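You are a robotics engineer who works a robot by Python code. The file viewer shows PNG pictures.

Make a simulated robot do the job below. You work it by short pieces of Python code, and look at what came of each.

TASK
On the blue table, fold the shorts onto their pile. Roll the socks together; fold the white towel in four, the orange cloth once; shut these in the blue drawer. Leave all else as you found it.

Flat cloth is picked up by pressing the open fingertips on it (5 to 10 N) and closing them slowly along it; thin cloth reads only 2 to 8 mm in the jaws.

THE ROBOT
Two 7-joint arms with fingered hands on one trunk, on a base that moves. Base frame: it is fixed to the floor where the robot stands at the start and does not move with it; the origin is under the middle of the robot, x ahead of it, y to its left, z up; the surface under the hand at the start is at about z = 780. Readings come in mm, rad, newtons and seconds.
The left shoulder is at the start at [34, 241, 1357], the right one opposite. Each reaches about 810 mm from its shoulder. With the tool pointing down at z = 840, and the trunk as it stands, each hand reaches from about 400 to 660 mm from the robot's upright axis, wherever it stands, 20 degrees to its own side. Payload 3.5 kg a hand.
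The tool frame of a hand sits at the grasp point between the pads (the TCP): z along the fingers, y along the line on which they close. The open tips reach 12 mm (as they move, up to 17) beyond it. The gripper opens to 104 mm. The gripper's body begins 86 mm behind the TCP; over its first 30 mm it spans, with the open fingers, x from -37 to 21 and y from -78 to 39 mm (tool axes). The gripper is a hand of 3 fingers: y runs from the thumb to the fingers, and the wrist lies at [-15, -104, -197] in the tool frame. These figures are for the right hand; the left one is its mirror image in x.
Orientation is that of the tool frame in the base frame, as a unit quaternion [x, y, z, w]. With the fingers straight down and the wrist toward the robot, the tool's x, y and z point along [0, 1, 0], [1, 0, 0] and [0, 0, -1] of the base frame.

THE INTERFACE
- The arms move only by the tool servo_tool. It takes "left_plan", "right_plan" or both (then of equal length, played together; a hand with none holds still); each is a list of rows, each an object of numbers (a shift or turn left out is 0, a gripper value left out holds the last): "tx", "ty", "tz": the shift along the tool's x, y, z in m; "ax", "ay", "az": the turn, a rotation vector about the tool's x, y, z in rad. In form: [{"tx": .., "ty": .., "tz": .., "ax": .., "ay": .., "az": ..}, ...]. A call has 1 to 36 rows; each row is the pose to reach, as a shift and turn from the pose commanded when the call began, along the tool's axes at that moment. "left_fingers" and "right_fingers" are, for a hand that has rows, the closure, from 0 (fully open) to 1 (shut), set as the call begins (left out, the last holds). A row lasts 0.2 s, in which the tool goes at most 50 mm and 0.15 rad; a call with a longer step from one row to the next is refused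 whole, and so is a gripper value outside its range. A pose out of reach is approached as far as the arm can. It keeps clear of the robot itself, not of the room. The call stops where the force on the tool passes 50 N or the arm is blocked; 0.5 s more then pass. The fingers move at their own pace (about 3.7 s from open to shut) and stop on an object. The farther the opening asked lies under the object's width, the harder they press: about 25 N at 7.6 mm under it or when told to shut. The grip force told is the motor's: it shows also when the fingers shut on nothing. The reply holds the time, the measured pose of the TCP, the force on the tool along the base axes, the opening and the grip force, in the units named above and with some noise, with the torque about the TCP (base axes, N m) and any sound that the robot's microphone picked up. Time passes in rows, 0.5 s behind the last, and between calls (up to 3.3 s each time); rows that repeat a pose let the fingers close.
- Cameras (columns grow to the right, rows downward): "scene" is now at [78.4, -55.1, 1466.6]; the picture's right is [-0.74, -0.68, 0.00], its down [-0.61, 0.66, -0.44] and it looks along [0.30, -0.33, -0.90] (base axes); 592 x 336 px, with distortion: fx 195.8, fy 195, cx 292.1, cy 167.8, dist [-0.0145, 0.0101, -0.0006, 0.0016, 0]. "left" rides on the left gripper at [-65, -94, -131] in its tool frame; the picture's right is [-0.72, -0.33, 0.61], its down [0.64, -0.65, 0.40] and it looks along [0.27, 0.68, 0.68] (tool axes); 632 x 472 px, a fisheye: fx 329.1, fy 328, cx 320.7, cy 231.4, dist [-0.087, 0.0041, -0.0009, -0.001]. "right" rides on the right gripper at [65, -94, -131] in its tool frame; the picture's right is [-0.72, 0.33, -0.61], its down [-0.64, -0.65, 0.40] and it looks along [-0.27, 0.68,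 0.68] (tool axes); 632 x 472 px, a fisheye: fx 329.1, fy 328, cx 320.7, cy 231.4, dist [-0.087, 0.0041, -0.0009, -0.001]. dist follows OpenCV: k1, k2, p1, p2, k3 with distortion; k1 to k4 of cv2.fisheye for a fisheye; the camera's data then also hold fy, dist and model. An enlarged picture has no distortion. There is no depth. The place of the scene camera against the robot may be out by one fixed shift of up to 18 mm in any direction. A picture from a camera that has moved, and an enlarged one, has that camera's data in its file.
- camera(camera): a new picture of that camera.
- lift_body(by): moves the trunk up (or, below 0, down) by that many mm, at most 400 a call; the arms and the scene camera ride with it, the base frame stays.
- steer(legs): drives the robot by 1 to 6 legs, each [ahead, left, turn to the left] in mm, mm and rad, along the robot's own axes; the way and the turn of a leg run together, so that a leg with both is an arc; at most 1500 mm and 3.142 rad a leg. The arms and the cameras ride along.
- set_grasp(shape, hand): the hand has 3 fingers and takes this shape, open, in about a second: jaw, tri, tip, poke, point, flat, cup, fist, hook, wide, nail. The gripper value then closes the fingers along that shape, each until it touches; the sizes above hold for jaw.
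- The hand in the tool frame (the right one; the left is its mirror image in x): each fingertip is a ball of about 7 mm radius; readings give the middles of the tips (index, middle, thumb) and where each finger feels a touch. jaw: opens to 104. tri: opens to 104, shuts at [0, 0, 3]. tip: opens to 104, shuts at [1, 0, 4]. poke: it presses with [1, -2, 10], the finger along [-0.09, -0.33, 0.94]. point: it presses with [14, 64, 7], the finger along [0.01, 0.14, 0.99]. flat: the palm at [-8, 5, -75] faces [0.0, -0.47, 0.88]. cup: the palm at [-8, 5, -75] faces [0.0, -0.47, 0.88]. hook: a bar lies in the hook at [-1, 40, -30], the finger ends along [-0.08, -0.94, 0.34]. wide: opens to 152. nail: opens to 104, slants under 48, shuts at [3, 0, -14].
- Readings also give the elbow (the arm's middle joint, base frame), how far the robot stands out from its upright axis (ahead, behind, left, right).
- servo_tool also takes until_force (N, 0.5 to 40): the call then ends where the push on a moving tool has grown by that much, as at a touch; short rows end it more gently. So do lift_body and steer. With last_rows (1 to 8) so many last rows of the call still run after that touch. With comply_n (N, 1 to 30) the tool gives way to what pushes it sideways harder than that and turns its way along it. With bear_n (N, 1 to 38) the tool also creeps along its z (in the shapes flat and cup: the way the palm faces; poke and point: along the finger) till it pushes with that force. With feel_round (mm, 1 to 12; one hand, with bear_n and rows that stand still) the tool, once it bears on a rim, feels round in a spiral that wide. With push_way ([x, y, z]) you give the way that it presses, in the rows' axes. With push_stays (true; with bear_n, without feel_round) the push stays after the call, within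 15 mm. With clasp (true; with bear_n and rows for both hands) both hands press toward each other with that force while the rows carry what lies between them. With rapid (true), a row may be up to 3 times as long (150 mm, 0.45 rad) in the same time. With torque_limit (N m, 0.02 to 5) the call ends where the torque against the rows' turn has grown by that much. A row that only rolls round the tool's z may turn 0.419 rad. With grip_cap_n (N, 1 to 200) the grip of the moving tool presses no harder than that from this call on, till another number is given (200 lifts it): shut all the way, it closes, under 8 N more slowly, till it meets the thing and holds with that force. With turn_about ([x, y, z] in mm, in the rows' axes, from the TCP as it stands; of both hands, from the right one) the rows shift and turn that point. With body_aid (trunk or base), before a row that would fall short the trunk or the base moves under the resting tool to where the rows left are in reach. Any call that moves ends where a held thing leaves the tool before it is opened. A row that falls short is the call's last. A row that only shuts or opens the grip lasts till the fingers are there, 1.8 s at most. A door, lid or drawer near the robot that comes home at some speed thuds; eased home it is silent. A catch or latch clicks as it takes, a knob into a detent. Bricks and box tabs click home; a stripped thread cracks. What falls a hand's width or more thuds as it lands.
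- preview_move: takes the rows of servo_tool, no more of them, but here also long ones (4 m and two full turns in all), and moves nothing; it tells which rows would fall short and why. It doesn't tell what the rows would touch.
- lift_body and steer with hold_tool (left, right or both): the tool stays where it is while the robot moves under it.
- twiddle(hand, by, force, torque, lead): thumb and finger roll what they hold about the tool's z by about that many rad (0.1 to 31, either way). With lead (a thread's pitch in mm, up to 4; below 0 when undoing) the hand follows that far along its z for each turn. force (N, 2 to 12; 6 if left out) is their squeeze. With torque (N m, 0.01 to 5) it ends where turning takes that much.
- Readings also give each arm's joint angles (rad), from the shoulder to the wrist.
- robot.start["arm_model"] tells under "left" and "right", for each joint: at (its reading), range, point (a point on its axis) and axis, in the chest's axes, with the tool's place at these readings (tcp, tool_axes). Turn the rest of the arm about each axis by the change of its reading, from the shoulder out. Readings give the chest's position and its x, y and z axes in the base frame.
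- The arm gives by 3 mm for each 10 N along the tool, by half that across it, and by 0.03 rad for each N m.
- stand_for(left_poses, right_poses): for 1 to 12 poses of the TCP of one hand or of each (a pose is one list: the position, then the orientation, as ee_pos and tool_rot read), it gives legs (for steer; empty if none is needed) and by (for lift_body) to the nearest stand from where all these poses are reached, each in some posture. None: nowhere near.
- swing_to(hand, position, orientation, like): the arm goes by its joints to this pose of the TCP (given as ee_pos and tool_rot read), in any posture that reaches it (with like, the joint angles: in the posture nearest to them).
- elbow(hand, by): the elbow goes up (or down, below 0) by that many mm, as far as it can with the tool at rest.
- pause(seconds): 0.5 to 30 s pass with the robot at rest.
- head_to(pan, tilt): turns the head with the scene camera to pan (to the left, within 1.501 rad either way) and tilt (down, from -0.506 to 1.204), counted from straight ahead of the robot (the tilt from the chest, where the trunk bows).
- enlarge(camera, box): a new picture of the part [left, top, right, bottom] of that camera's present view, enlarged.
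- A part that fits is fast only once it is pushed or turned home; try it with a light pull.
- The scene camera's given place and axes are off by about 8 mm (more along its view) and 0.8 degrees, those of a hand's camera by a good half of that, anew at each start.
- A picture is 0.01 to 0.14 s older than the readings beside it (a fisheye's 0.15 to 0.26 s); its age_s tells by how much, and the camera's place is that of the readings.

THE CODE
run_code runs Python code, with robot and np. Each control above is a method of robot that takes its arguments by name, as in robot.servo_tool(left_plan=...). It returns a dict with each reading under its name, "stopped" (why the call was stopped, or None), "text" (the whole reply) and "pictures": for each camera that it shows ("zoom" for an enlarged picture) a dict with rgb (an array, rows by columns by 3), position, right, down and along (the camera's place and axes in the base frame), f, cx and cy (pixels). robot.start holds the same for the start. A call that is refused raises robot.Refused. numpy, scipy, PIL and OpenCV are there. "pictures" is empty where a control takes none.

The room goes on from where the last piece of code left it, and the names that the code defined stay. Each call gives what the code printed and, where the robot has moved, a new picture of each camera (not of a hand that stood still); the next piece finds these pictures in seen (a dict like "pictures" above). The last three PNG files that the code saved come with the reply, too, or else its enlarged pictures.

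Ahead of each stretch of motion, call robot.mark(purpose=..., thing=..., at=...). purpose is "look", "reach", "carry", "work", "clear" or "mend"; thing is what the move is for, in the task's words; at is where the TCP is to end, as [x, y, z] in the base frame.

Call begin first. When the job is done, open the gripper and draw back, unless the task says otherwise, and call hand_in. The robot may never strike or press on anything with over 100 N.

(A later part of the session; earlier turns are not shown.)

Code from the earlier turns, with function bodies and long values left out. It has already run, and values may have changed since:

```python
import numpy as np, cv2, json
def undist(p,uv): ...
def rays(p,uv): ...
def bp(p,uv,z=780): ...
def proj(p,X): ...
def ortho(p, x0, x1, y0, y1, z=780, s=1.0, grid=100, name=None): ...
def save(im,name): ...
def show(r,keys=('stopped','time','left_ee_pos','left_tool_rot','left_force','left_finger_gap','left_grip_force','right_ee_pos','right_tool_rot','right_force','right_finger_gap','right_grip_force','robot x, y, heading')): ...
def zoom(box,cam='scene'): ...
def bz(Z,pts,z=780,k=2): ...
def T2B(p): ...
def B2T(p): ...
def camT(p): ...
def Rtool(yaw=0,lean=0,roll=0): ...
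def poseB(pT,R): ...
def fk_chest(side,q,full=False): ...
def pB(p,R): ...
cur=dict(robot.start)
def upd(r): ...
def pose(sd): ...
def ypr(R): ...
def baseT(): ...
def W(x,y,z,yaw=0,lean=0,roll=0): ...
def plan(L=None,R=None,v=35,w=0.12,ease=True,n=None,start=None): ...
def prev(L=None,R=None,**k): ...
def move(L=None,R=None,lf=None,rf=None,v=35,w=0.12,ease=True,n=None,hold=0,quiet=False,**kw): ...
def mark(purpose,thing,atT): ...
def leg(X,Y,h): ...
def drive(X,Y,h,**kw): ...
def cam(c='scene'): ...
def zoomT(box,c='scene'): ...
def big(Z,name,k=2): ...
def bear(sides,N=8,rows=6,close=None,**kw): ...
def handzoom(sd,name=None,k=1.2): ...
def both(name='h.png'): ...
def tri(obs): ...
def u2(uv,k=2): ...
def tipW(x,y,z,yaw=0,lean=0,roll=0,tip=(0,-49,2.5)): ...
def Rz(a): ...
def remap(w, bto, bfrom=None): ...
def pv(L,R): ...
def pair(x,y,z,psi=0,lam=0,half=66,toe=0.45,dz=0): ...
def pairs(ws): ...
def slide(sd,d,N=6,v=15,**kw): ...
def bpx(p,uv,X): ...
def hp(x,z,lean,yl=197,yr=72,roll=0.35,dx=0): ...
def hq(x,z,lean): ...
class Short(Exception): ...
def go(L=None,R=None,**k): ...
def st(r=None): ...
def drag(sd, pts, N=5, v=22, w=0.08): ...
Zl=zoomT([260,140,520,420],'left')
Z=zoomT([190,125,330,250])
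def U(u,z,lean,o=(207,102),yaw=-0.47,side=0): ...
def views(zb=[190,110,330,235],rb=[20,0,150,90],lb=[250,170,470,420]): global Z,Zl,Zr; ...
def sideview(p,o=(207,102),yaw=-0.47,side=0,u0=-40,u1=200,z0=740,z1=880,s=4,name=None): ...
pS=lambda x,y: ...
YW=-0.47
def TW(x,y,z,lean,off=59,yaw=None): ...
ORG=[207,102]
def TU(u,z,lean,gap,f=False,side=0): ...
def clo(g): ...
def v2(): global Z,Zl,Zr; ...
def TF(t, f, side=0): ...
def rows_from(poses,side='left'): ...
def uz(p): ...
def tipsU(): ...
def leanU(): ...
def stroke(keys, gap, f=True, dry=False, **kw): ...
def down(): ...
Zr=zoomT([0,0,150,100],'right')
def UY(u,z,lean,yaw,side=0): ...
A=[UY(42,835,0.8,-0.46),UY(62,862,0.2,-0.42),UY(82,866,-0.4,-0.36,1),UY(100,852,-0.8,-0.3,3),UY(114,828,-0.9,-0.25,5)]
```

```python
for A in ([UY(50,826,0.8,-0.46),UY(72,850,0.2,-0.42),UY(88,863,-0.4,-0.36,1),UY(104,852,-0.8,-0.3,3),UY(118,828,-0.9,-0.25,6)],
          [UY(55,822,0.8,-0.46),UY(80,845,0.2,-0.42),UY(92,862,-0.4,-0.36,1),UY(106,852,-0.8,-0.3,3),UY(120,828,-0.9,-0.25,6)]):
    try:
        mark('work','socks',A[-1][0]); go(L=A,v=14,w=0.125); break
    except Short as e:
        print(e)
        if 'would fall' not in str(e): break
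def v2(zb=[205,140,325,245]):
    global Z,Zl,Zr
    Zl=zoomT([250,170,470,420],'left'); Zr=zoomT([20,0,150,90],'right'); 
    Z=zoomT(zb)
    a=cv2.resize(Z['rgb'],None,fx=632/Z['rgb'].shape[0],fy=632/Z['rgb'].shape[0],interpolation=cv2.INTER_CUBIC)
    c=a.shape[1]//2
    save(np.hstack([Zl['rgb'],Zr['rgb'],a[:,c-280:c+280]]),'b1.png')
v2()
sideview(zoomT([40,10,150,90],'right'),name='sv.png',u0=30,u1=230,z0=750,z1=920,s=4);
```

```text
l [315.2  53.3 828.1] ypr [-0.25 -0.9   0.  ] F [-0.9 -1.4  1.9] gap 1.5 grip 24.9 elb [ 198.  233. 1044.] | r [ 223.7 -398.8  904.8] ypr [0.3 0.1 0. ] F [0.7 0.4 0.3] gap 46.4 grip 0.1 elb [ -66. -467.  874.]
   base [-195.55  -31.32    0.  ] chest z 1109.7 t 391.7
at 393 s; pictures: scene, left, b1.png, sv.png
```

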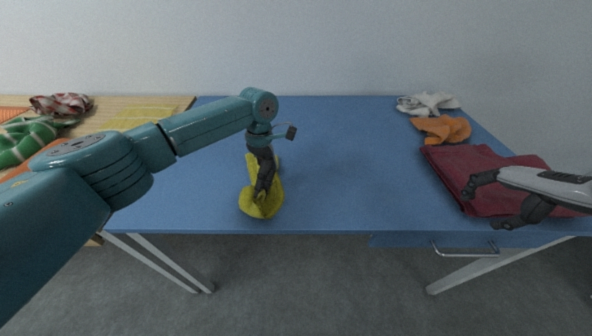

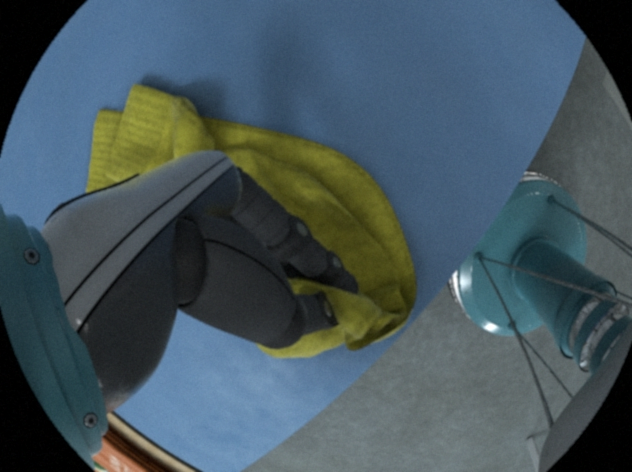

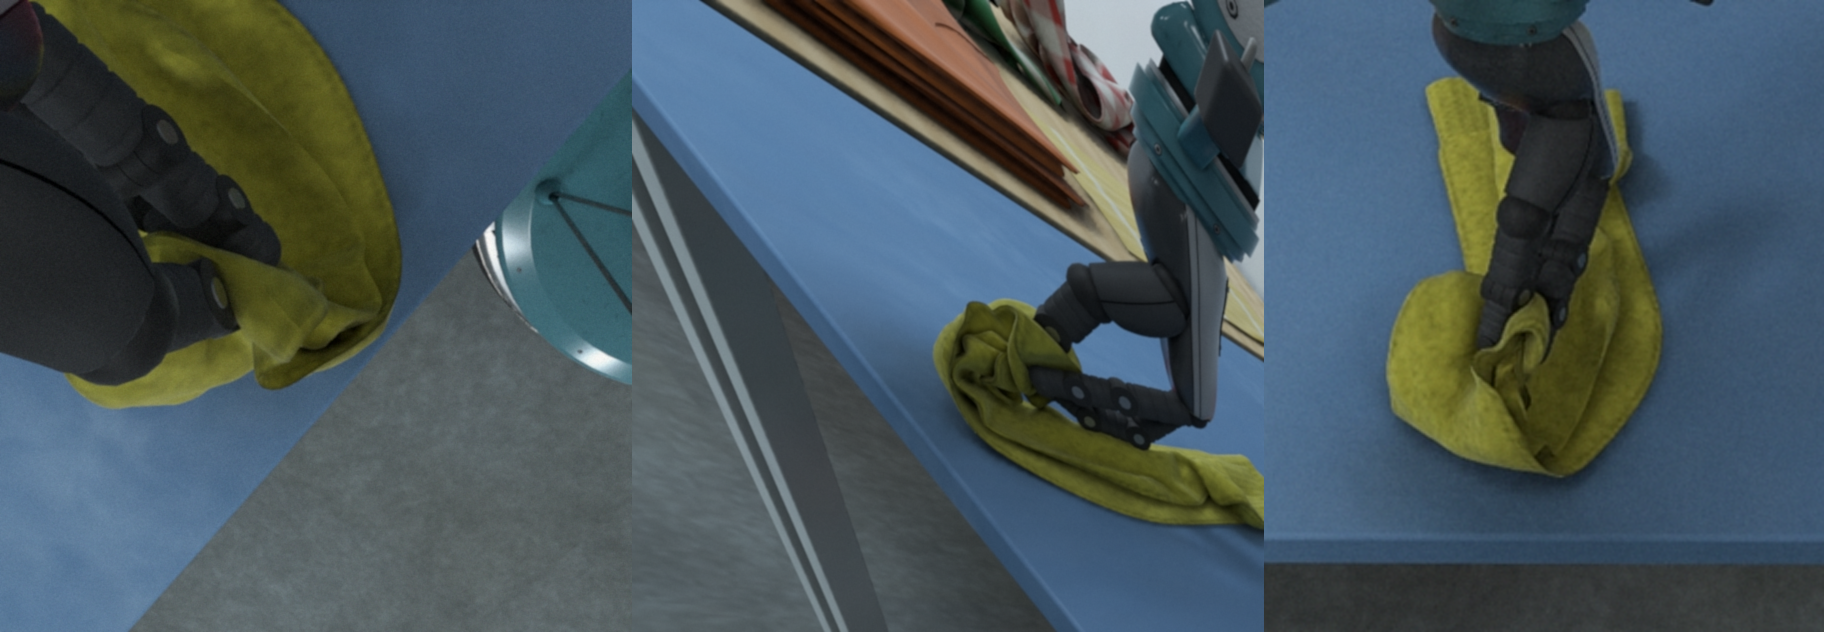

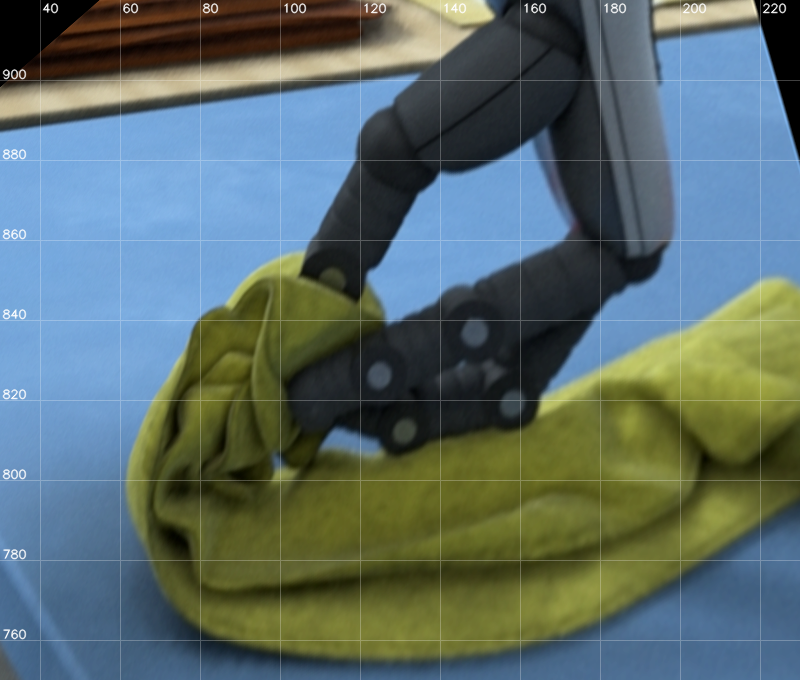

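```python
YW=-0.25; ORG=[200.9,82.5]
print(tipsU())
stroke([(0.4,114,828,-0.68),(0.8,118,823,-0.42),(1.2,122,817,-0.18),(1.8,126,811,0.02)],42,f=False)
v2()
def sv(u0=30,u1=230): sideview(zoomT([40,10,150,90],'right'),o=ORG,yaw=YW,name='sv.png',u0=u0,u1=u1,z0=750,z1=900,s=4)
sv()
```

```text
(array([110.67849099, 833.11215307,  -0.04875841]), array([119.86988114, 819.7268437 ,  -0.00586308]))
other tip: 127,814 135,810 143,807 153,806 162,806 171,807 179,808 182,810 183,811
l [350.6  44.5 814.1] ypr [-0.25  0.02  0.  ] F [-0.3  0.2  0.6] gap 42.9 grip 0.1 elb [ 157.  351. 1021.] | r [ 223.7 -398.7  904.8] ypr [0.3 0.1 0. ] F [0.4 0.5 0.5] gap 46.4 grip 0.1 elb [ -65. -468.  874.]
   base [-195.55  -31.32    0.  ] chest z 1108.6 t 396.1
tips [array([125., 811.,   0.]), array([183., 811.,   0.])]
at 396 s; pictures: scene, left, b1.png, sv.png
```

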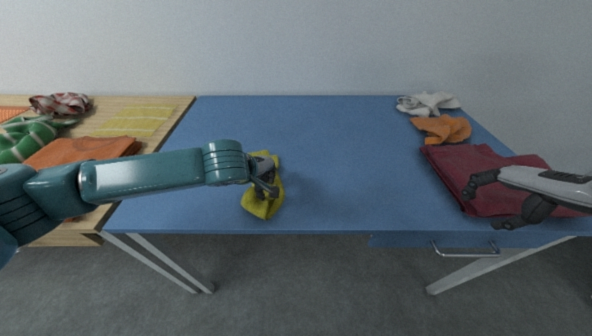

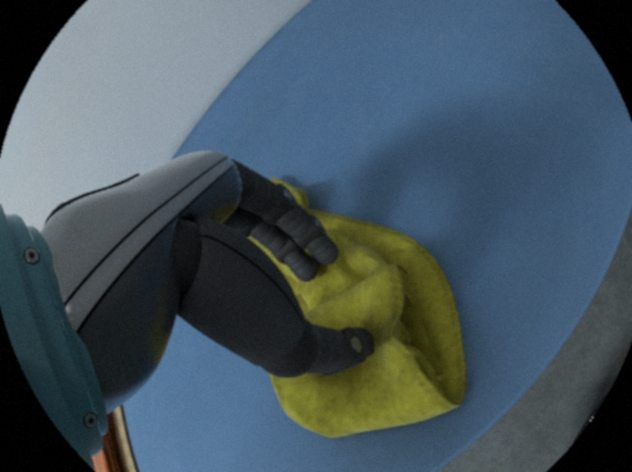

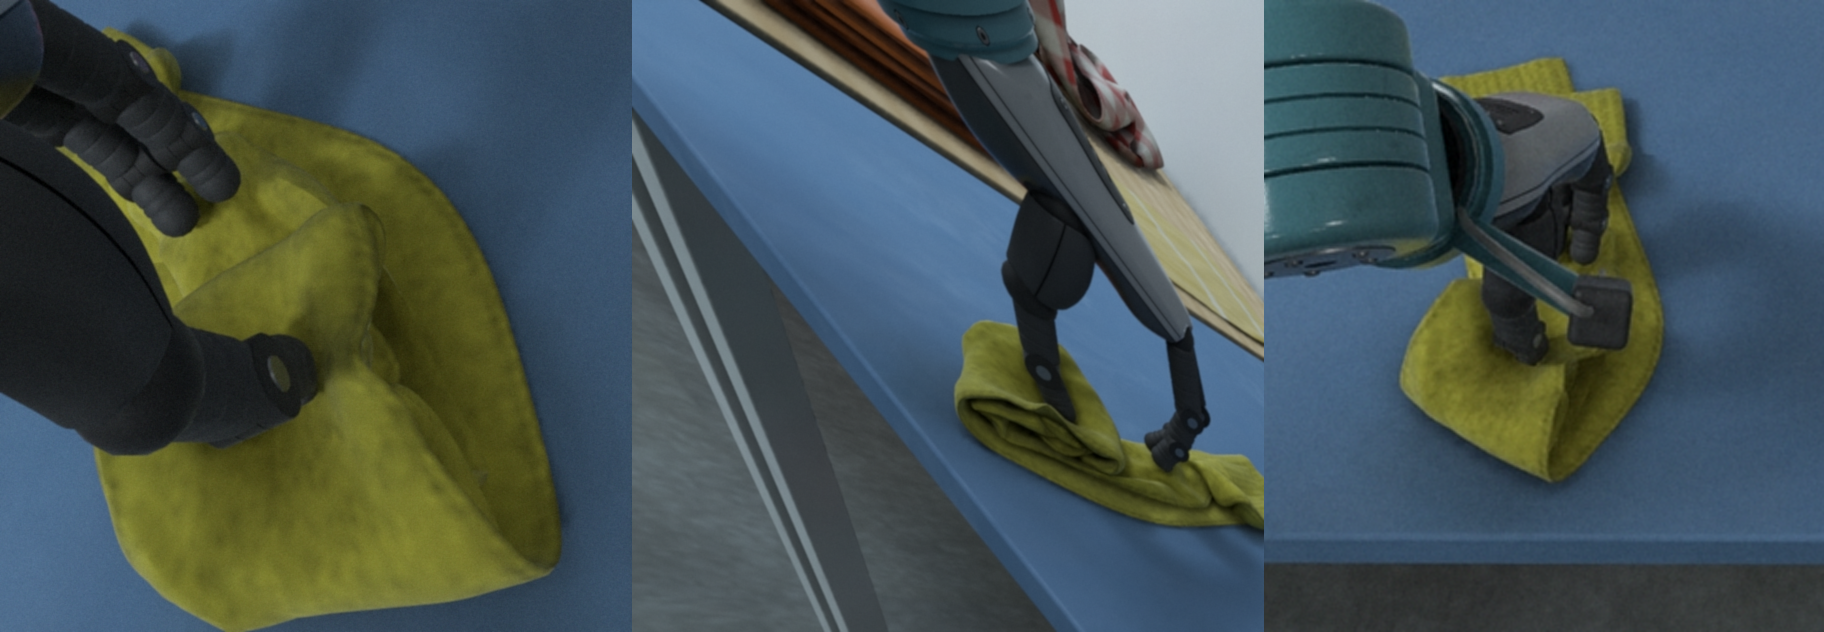

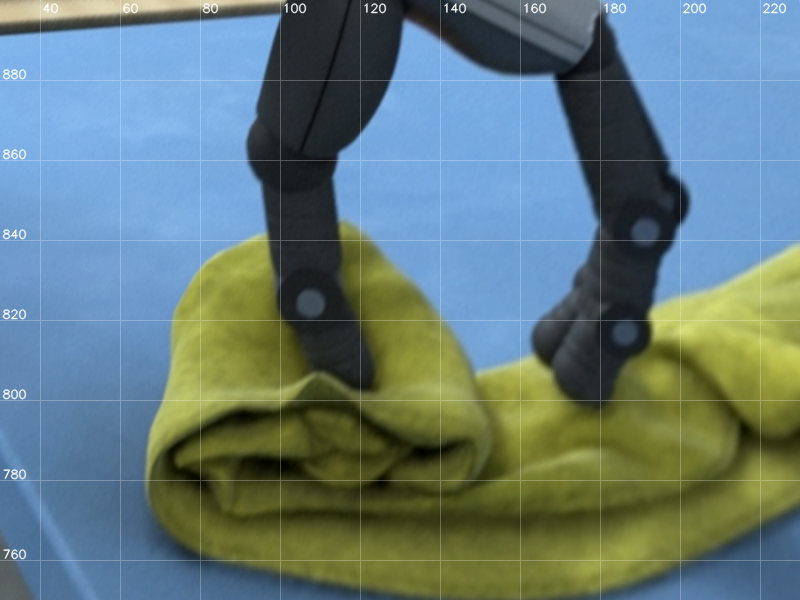

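```python
Zl2=zoomT([200,130,520,470],'left')
o1=ortho(Z,240,560,-60,160,z=800,s=2.4,grid=20)
o2=ortho(Zl2,240,560,-60,160,z=800,s=2.4,grid=20)
save(np.hstack([o1,o2]),'o.png')
```

```text
at 396 s; pictures: o.png
```

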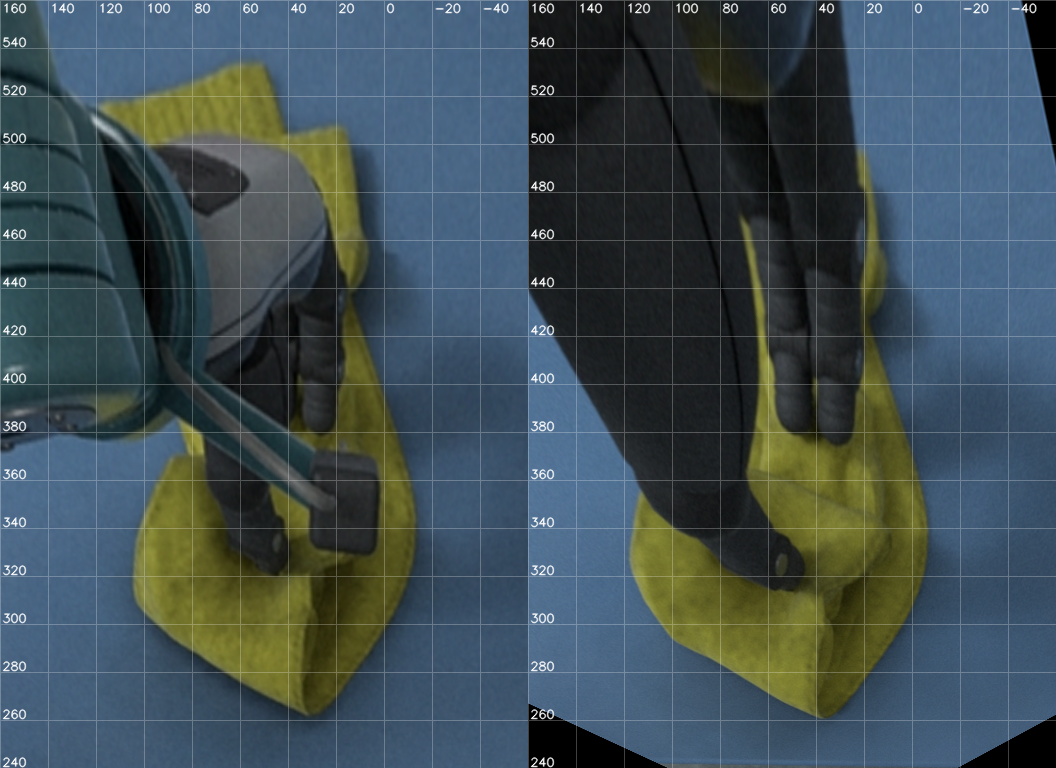

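```python
YW=-0.42; ORG=[210.4,111]
print(tipsU(),leanU())
mark('work','socks',U(30,780,0.9,o=ORG,yaw=YW)[0])
A=[(TU(176,840,0.0,50,True,side=-3)[0],Rtool(-0.3,0,0)),TU(140,852,0.0,56,True),TU(125,832,0.08,58,True),TU(124,803,0.12,58,True)]
go(L=A,lf=clo(58),v=14)
v2()
```

```text
(array([126.44755932, 810.82249195,  -8.42270021]), array([183.25249918, 811.06293302,   1.17474714])) 0.022713273617013474
l [290.7  75.  803.4] ypr [-0.42  0.12  0.  ] F [0.4 0.5 2.3] gap 58.5 grip 0.1 elb [ 107.  410. 1009.] | r [ 223.7 -398.7  904.9] ypr [0.3 0.1 0. ] F [0.4 0.4 0.5] gap 46.4 grip 0.0 elb [ -65. -468.  874.]
   base [-195.55  -31.32    0.  ] chest z 1108.9 t 399.3
at 400 s; pictures: scene, left, b1.png
```

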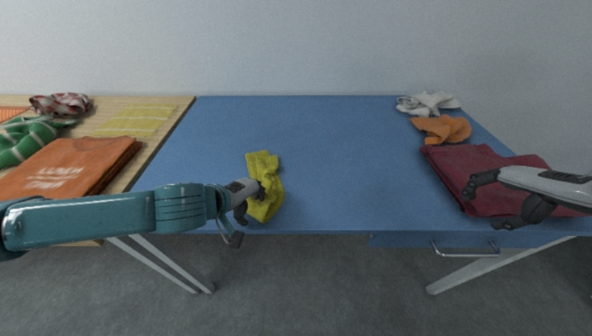

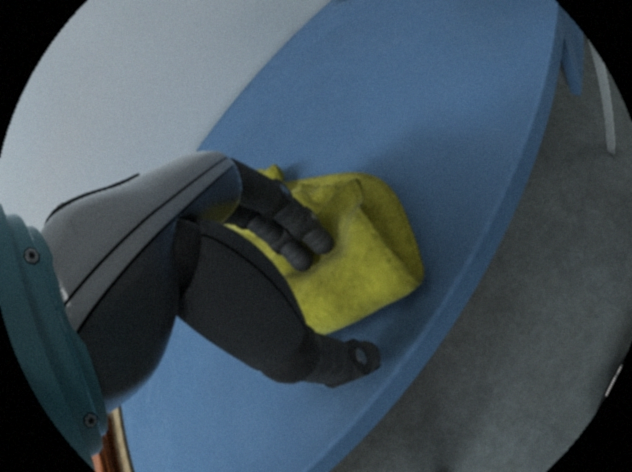

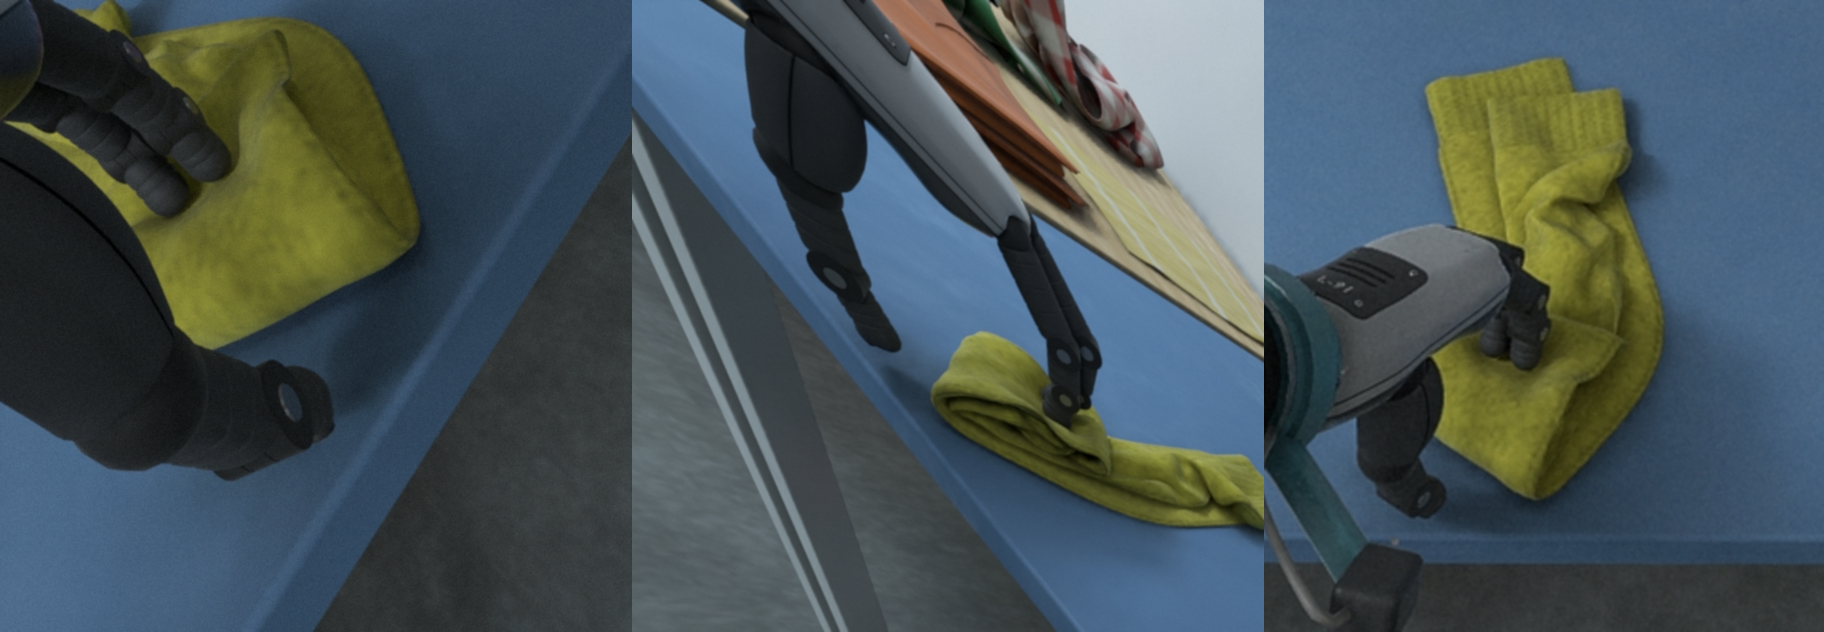

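```python
stroke([(0.4,121,803,0.12),(1.2,98,803,0.15),(1.8,78,803,0.35),(2.4,59,803,0.7),(3.0,47,803,0.97)],44,bear_n=3.5,push_way=down())
v2([205,160,325,265])
```

```text
other tip: 56,796 59,797 59,797 53,797 46,796 40,795 34,793 28,789 22,784 18,778 15,772 13,766 13,762 12,758 13,755
l [238.8  98.7 779.5] ypr [-0.41  0.97 -0.01] F [3.4 1.7 1.8] gap 44.8 grip 0.1 elb [-24. 443. 930.] | r [ 223.6 -398.8  904.8] ypr [0.3 0.1 0. ] F [0.2 0.5 0.1] gap 46.4 grip 0.0 elb [ -65. -468.  874.]
   base [-195.55  -31.32    0.  ] chest z 1108.9 t 403.1
tips [array([ 16., 753.,   0.]), array([ 51., 802.,   1.])]
at 403 s; pictures: scene, left, b1.png
```

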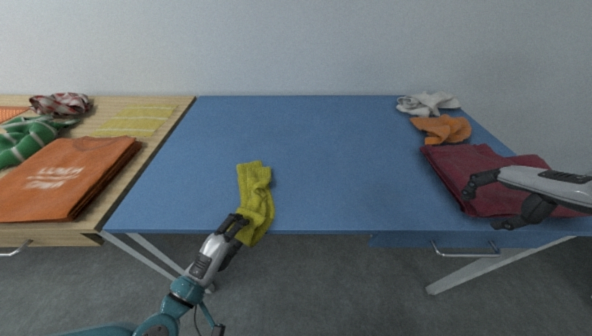

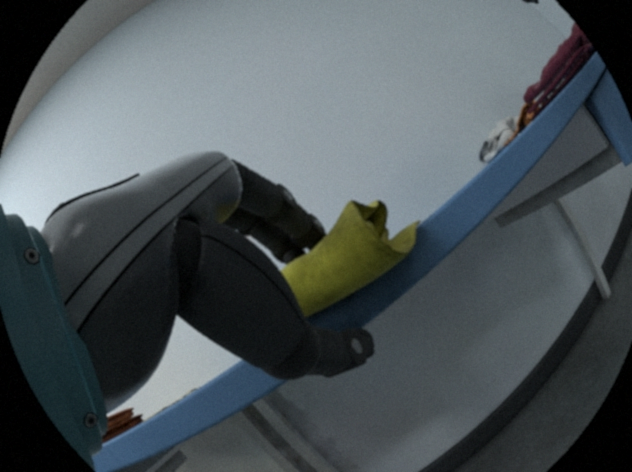

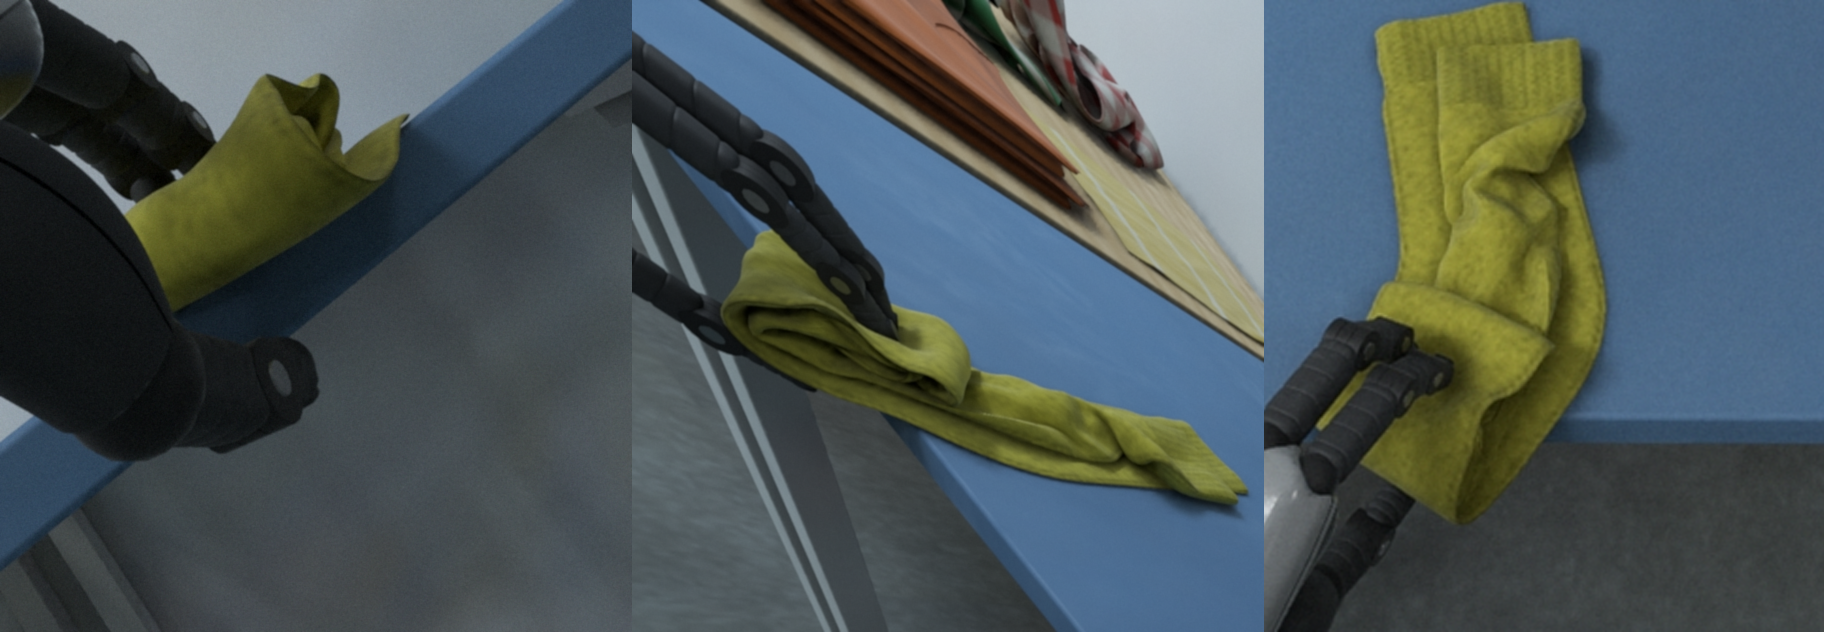

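```python
ortho(zoomT([200,140,330,260]),180,500,-20,200,z=790,s=2.4,grid=20,name='o.png')
stroke([(0.4,49,803,0.88),(0.8,44,809,0.92),(1.2,42,815,1.08),(2.0,41,816,1.25)],0,grip_cap_n=8)
v2([205,160,325,265])
```

```text
other tip: 16,760 17,766 19,773 21,780 25,787 29,793 32,797 35,803 35,802 35,802
l [242.1  95.8 808.8] ypr [-0.42  1.24 -0.  ] F [ 3.3  2.1 -2.6] gap 0.8 grip 7.8 elb [-25. 430. 914.] | r [ 223.7 -398.7  904.9] ypr [0.3 0.1 0. ] F [0.4 0.5 0.7] gap 46.4 grip 0.1 elb [ -65. -468.  874.]
   base [-195.55  -31.32    0.  ] chest z 1108.8 t 405.7
tips [array([ 35., 800.,  -1.]), array([ 41., 815.,  -1.])]
at 406 s; pictures: scene, left, o.png, b1.png
```

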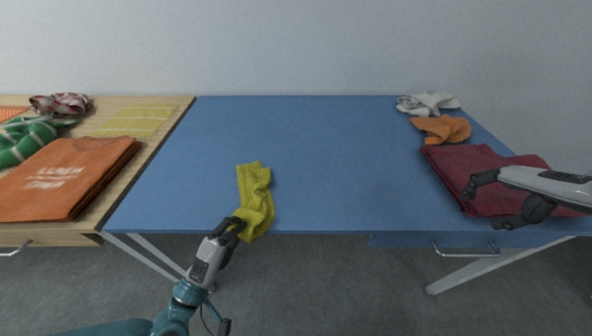

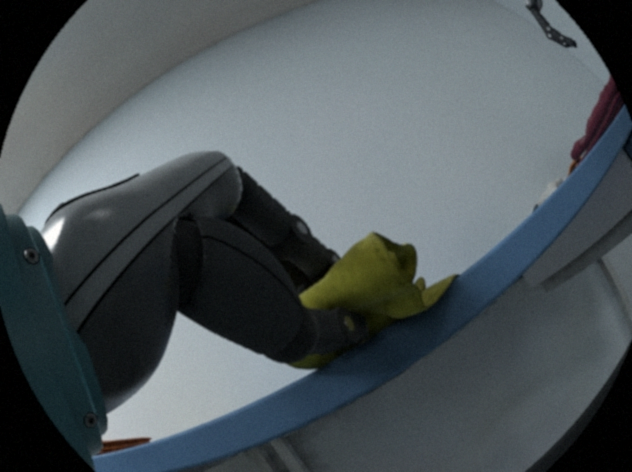

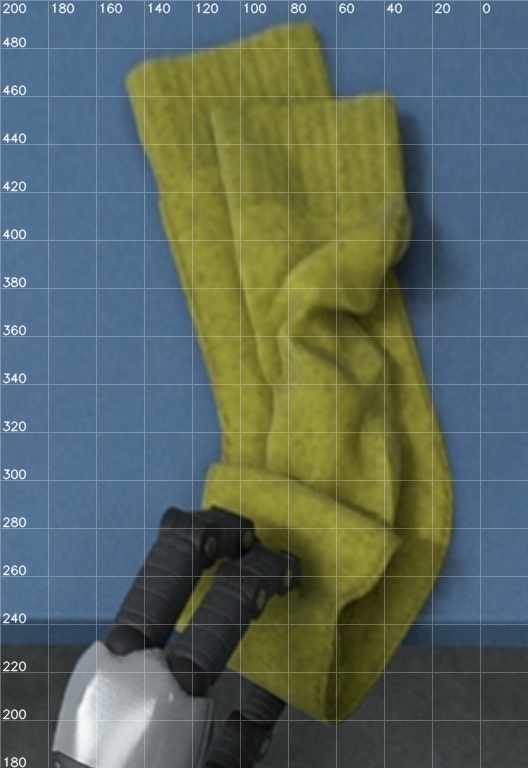

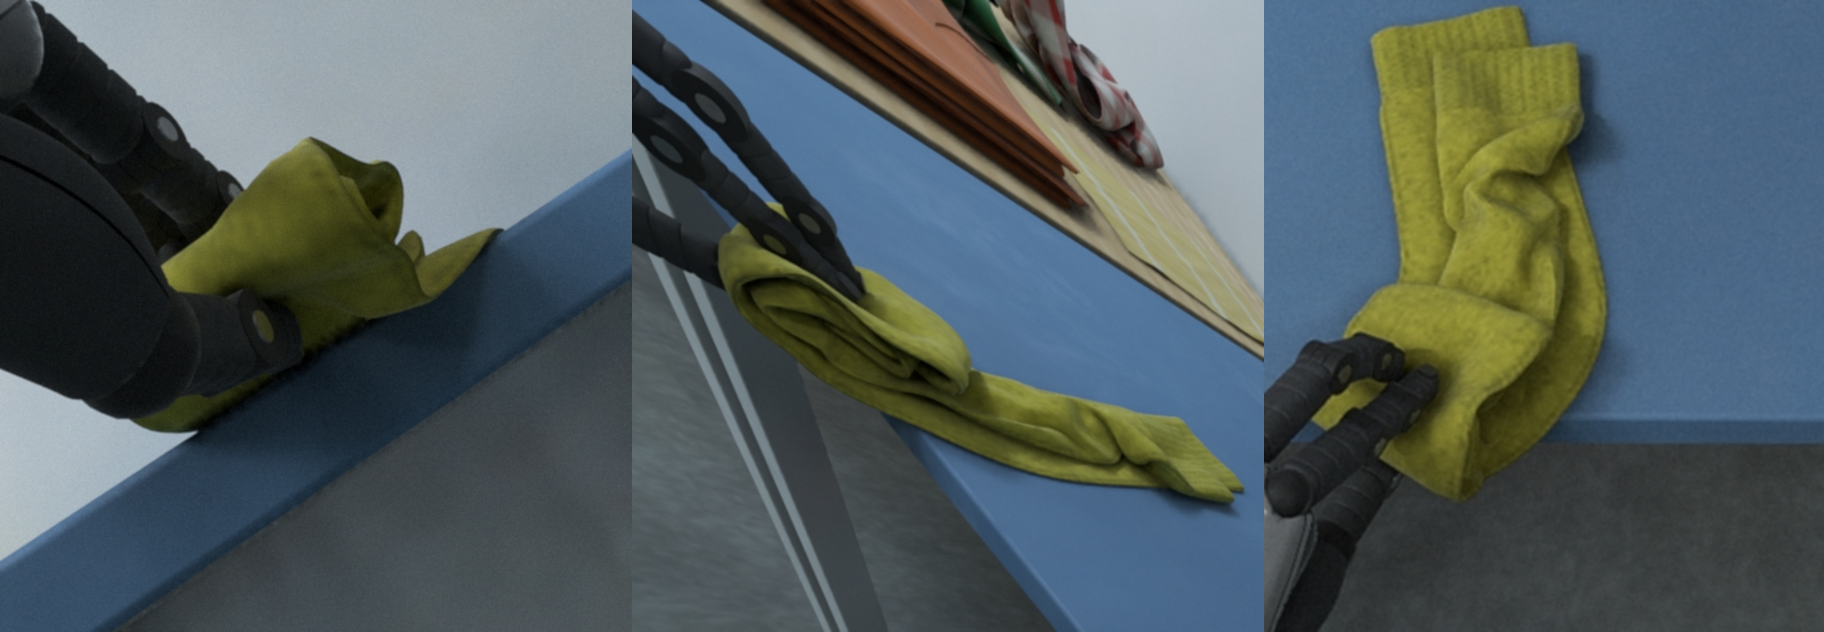

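```python
A=[W(262,88,832,-0.38,0.8),W(287,80,854,-0.25,0.2),W(308,78,868,-0.1,-0.4),W(329,78,858,0.05,-0.8),W(346,80,837,0.12,-0.9)]
mark('work','socks',A[-1][0]); go(L=A,v=14,w=0.125)
YW=0.12; ORG=[346-120*np.cos(YW),80-120*np.sin(YW)]
v2(); sv(20,240)
```

```text
l [345.6  80.5 836.8] ypr [ 0.13 -0.9   0.01] F [ 0.1 -1.5  1.7] gap 0.0 grip 8.2 elb [ 195.  252. 1034.] | r [ 223.8 -398.7  904.8] ypr [0.3 0.1 0. ] F [0.2 0.5 0.1] gap 46.4 grip 0.0 elb [ -65. -468.  874.]
   base [-195.55  -31.32    0.  ] chest z 1109.3 t 410.4
at 410 s; pictures: scene, left, b1.png, sv.png
```

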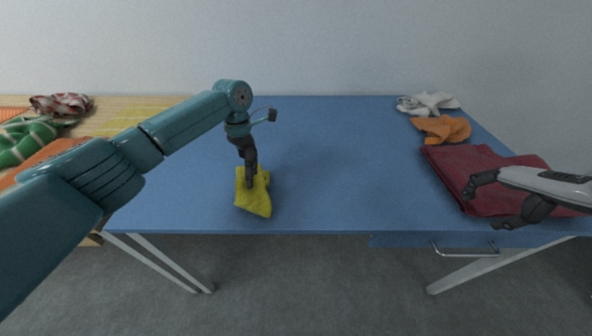

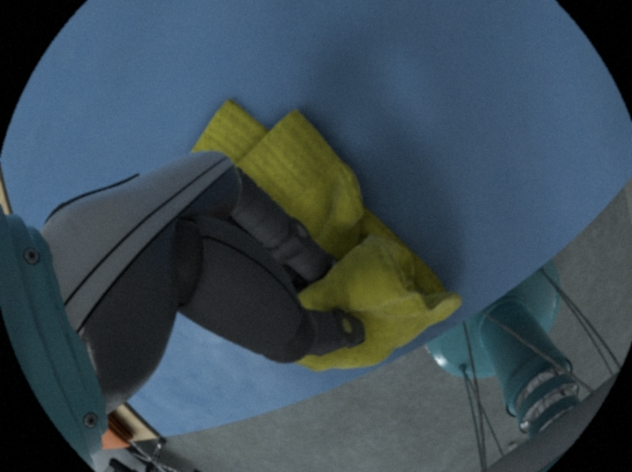

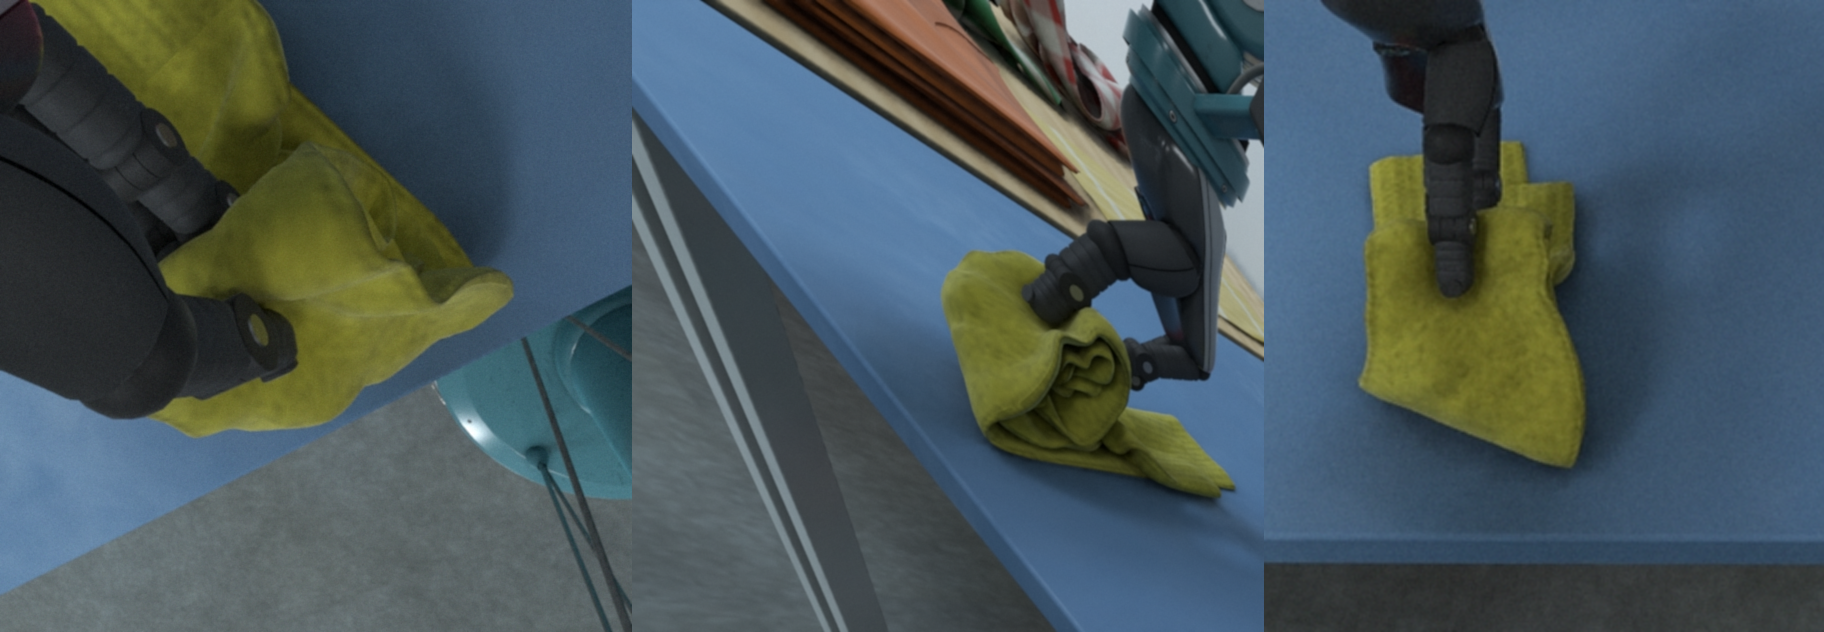

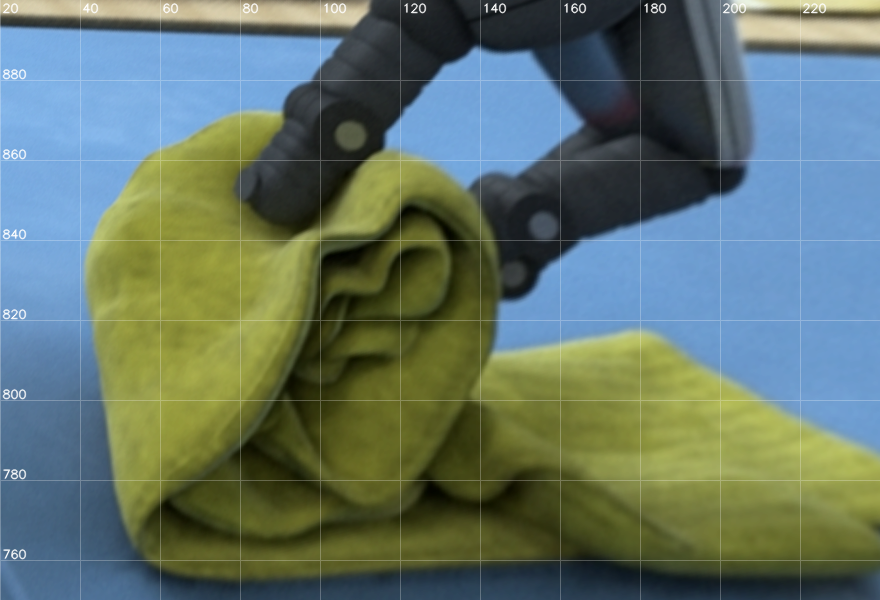

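```python
print(cur['left_fingertips'])
stroke([(0.4,118,838,-0.7),(0.8,124,833,-0.45),(1.2,129,828,-0.22),(1.9,133,821,0.0)],50,f=False)
v2(); sv(20,240); print(cur['left_fingertips'])
```

```text
[[-5.7, 1.1, 3.3], [11.4, 3.6, 3.5], [1.8, -19.5, 3.8]]
other tip: 129,824 137,820 147,818 157,816 167,816 176,816 184,817 191,818 198,820
l [391.2  84.8 824.4] ypr [ 0.12 -0.   -0.01] F [-1.  -0.3  0.5] gap 50.2 grip 0.1 elb [ 159.  338. 1010.] | r [ 223.7 -398.7  904.8] ypr [0.3 0.1 0. ] F [0.2 0.3 0.9] gap 46.4 grip 0.1 elb [ -65. -467.  874.]
   base [-195.55  -31.32    0.  ] chest z 1109.3 t 412.6
tips [array([133., 822.,  -1.]), array([197., 821.,  -1.])]
[[-6.6, 31.7, 3.9], [10.8, 32.2, 3.7], [-0.5, -33.7, 2.6]]
at 414 s; pictures: scene, left, b1.png, sv.png
```

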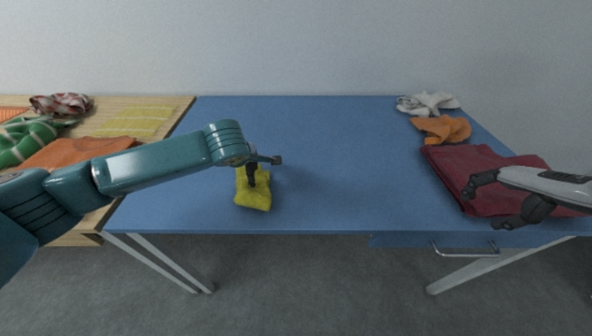

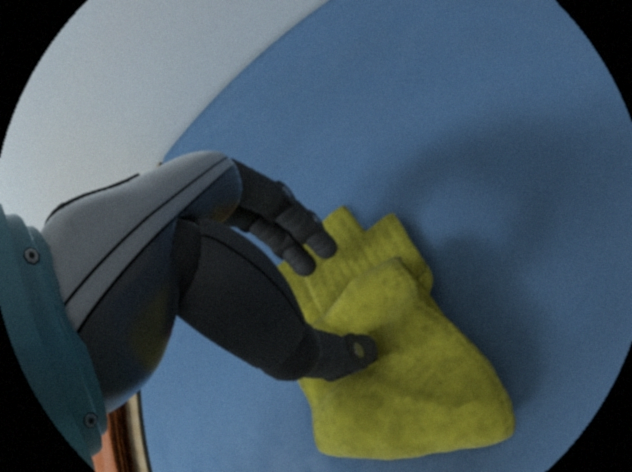

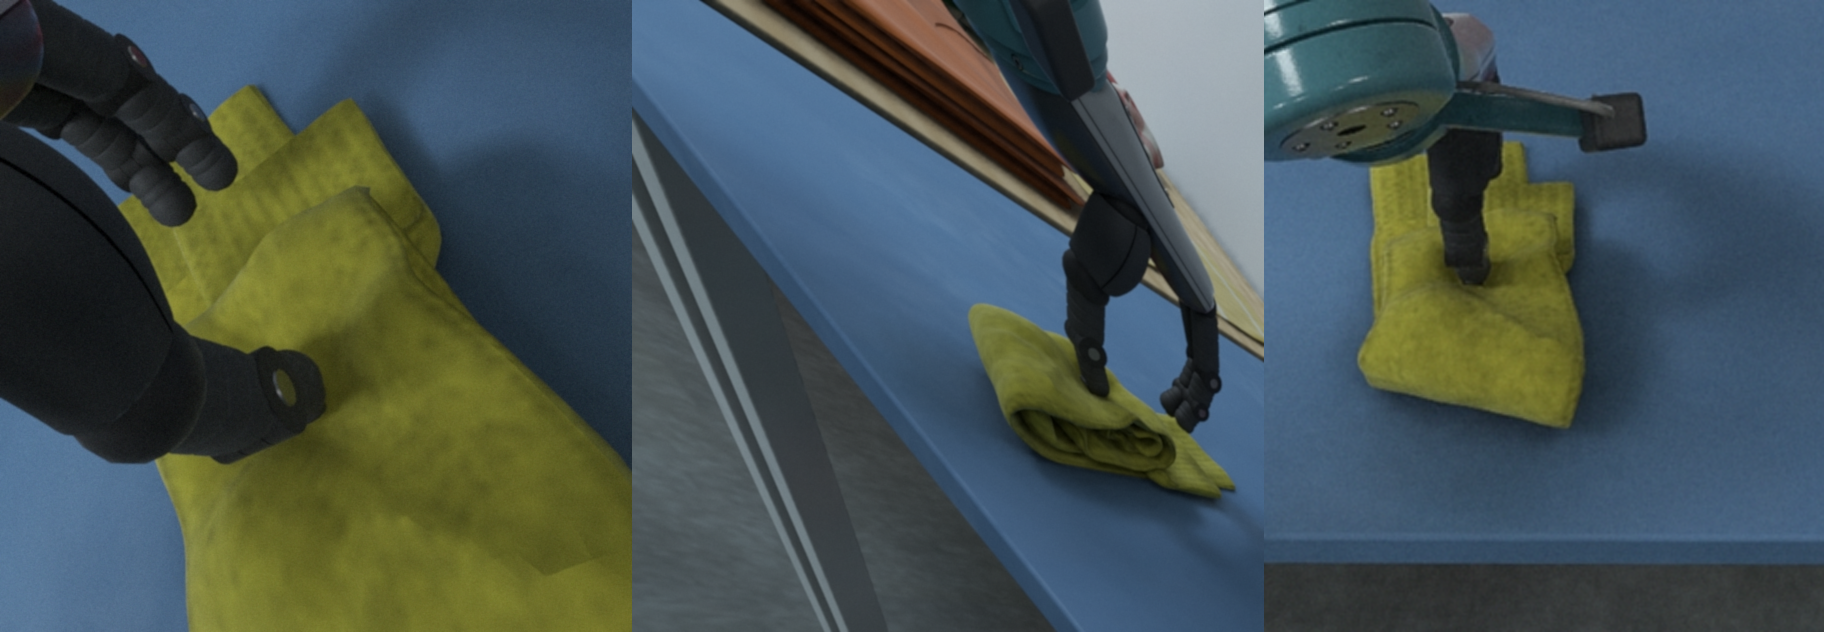

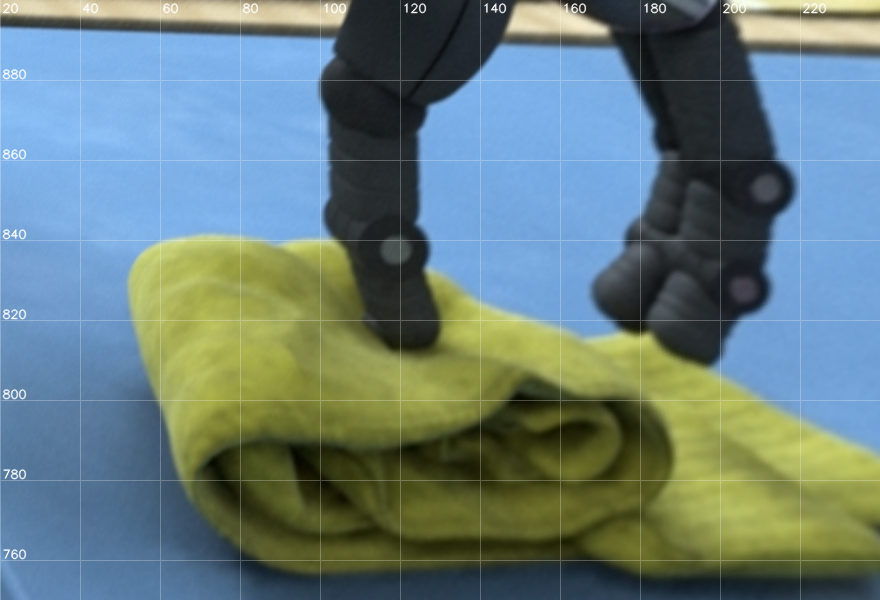

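```python
YW=0.0; ORG=[0,78]
mark('work','socks',[238,78,780])
A=[(TU(418,850,0.0,58,True,side=6)[0],Rtool(0.08,0,0)),TU(380,864,0.0,68,True),TU(359,842,0.08,72,True),TU(357,809,0.14,72,True)]
go(L=A,lf=clo(72),v=15)
v2()
```

```text
l [315.   78.  807.3] ypr [0.   0.15 0.  ] F [0.5 0.2 3.1] gap 74.1 grip 0.2 elb [132. 368. 989.] | r [ 223.6 -398.8  904.8] ypr [0.3 0.1 0. ] F [0.  0.5 0.8] gap 46.4 grip 0.1 elb [ -66. -467.  874.]
   base [-195.55  -31.32    0.  ] chest z 1109.6 t 417.5
at 418 s; pictures: scene, left, b1.png
```

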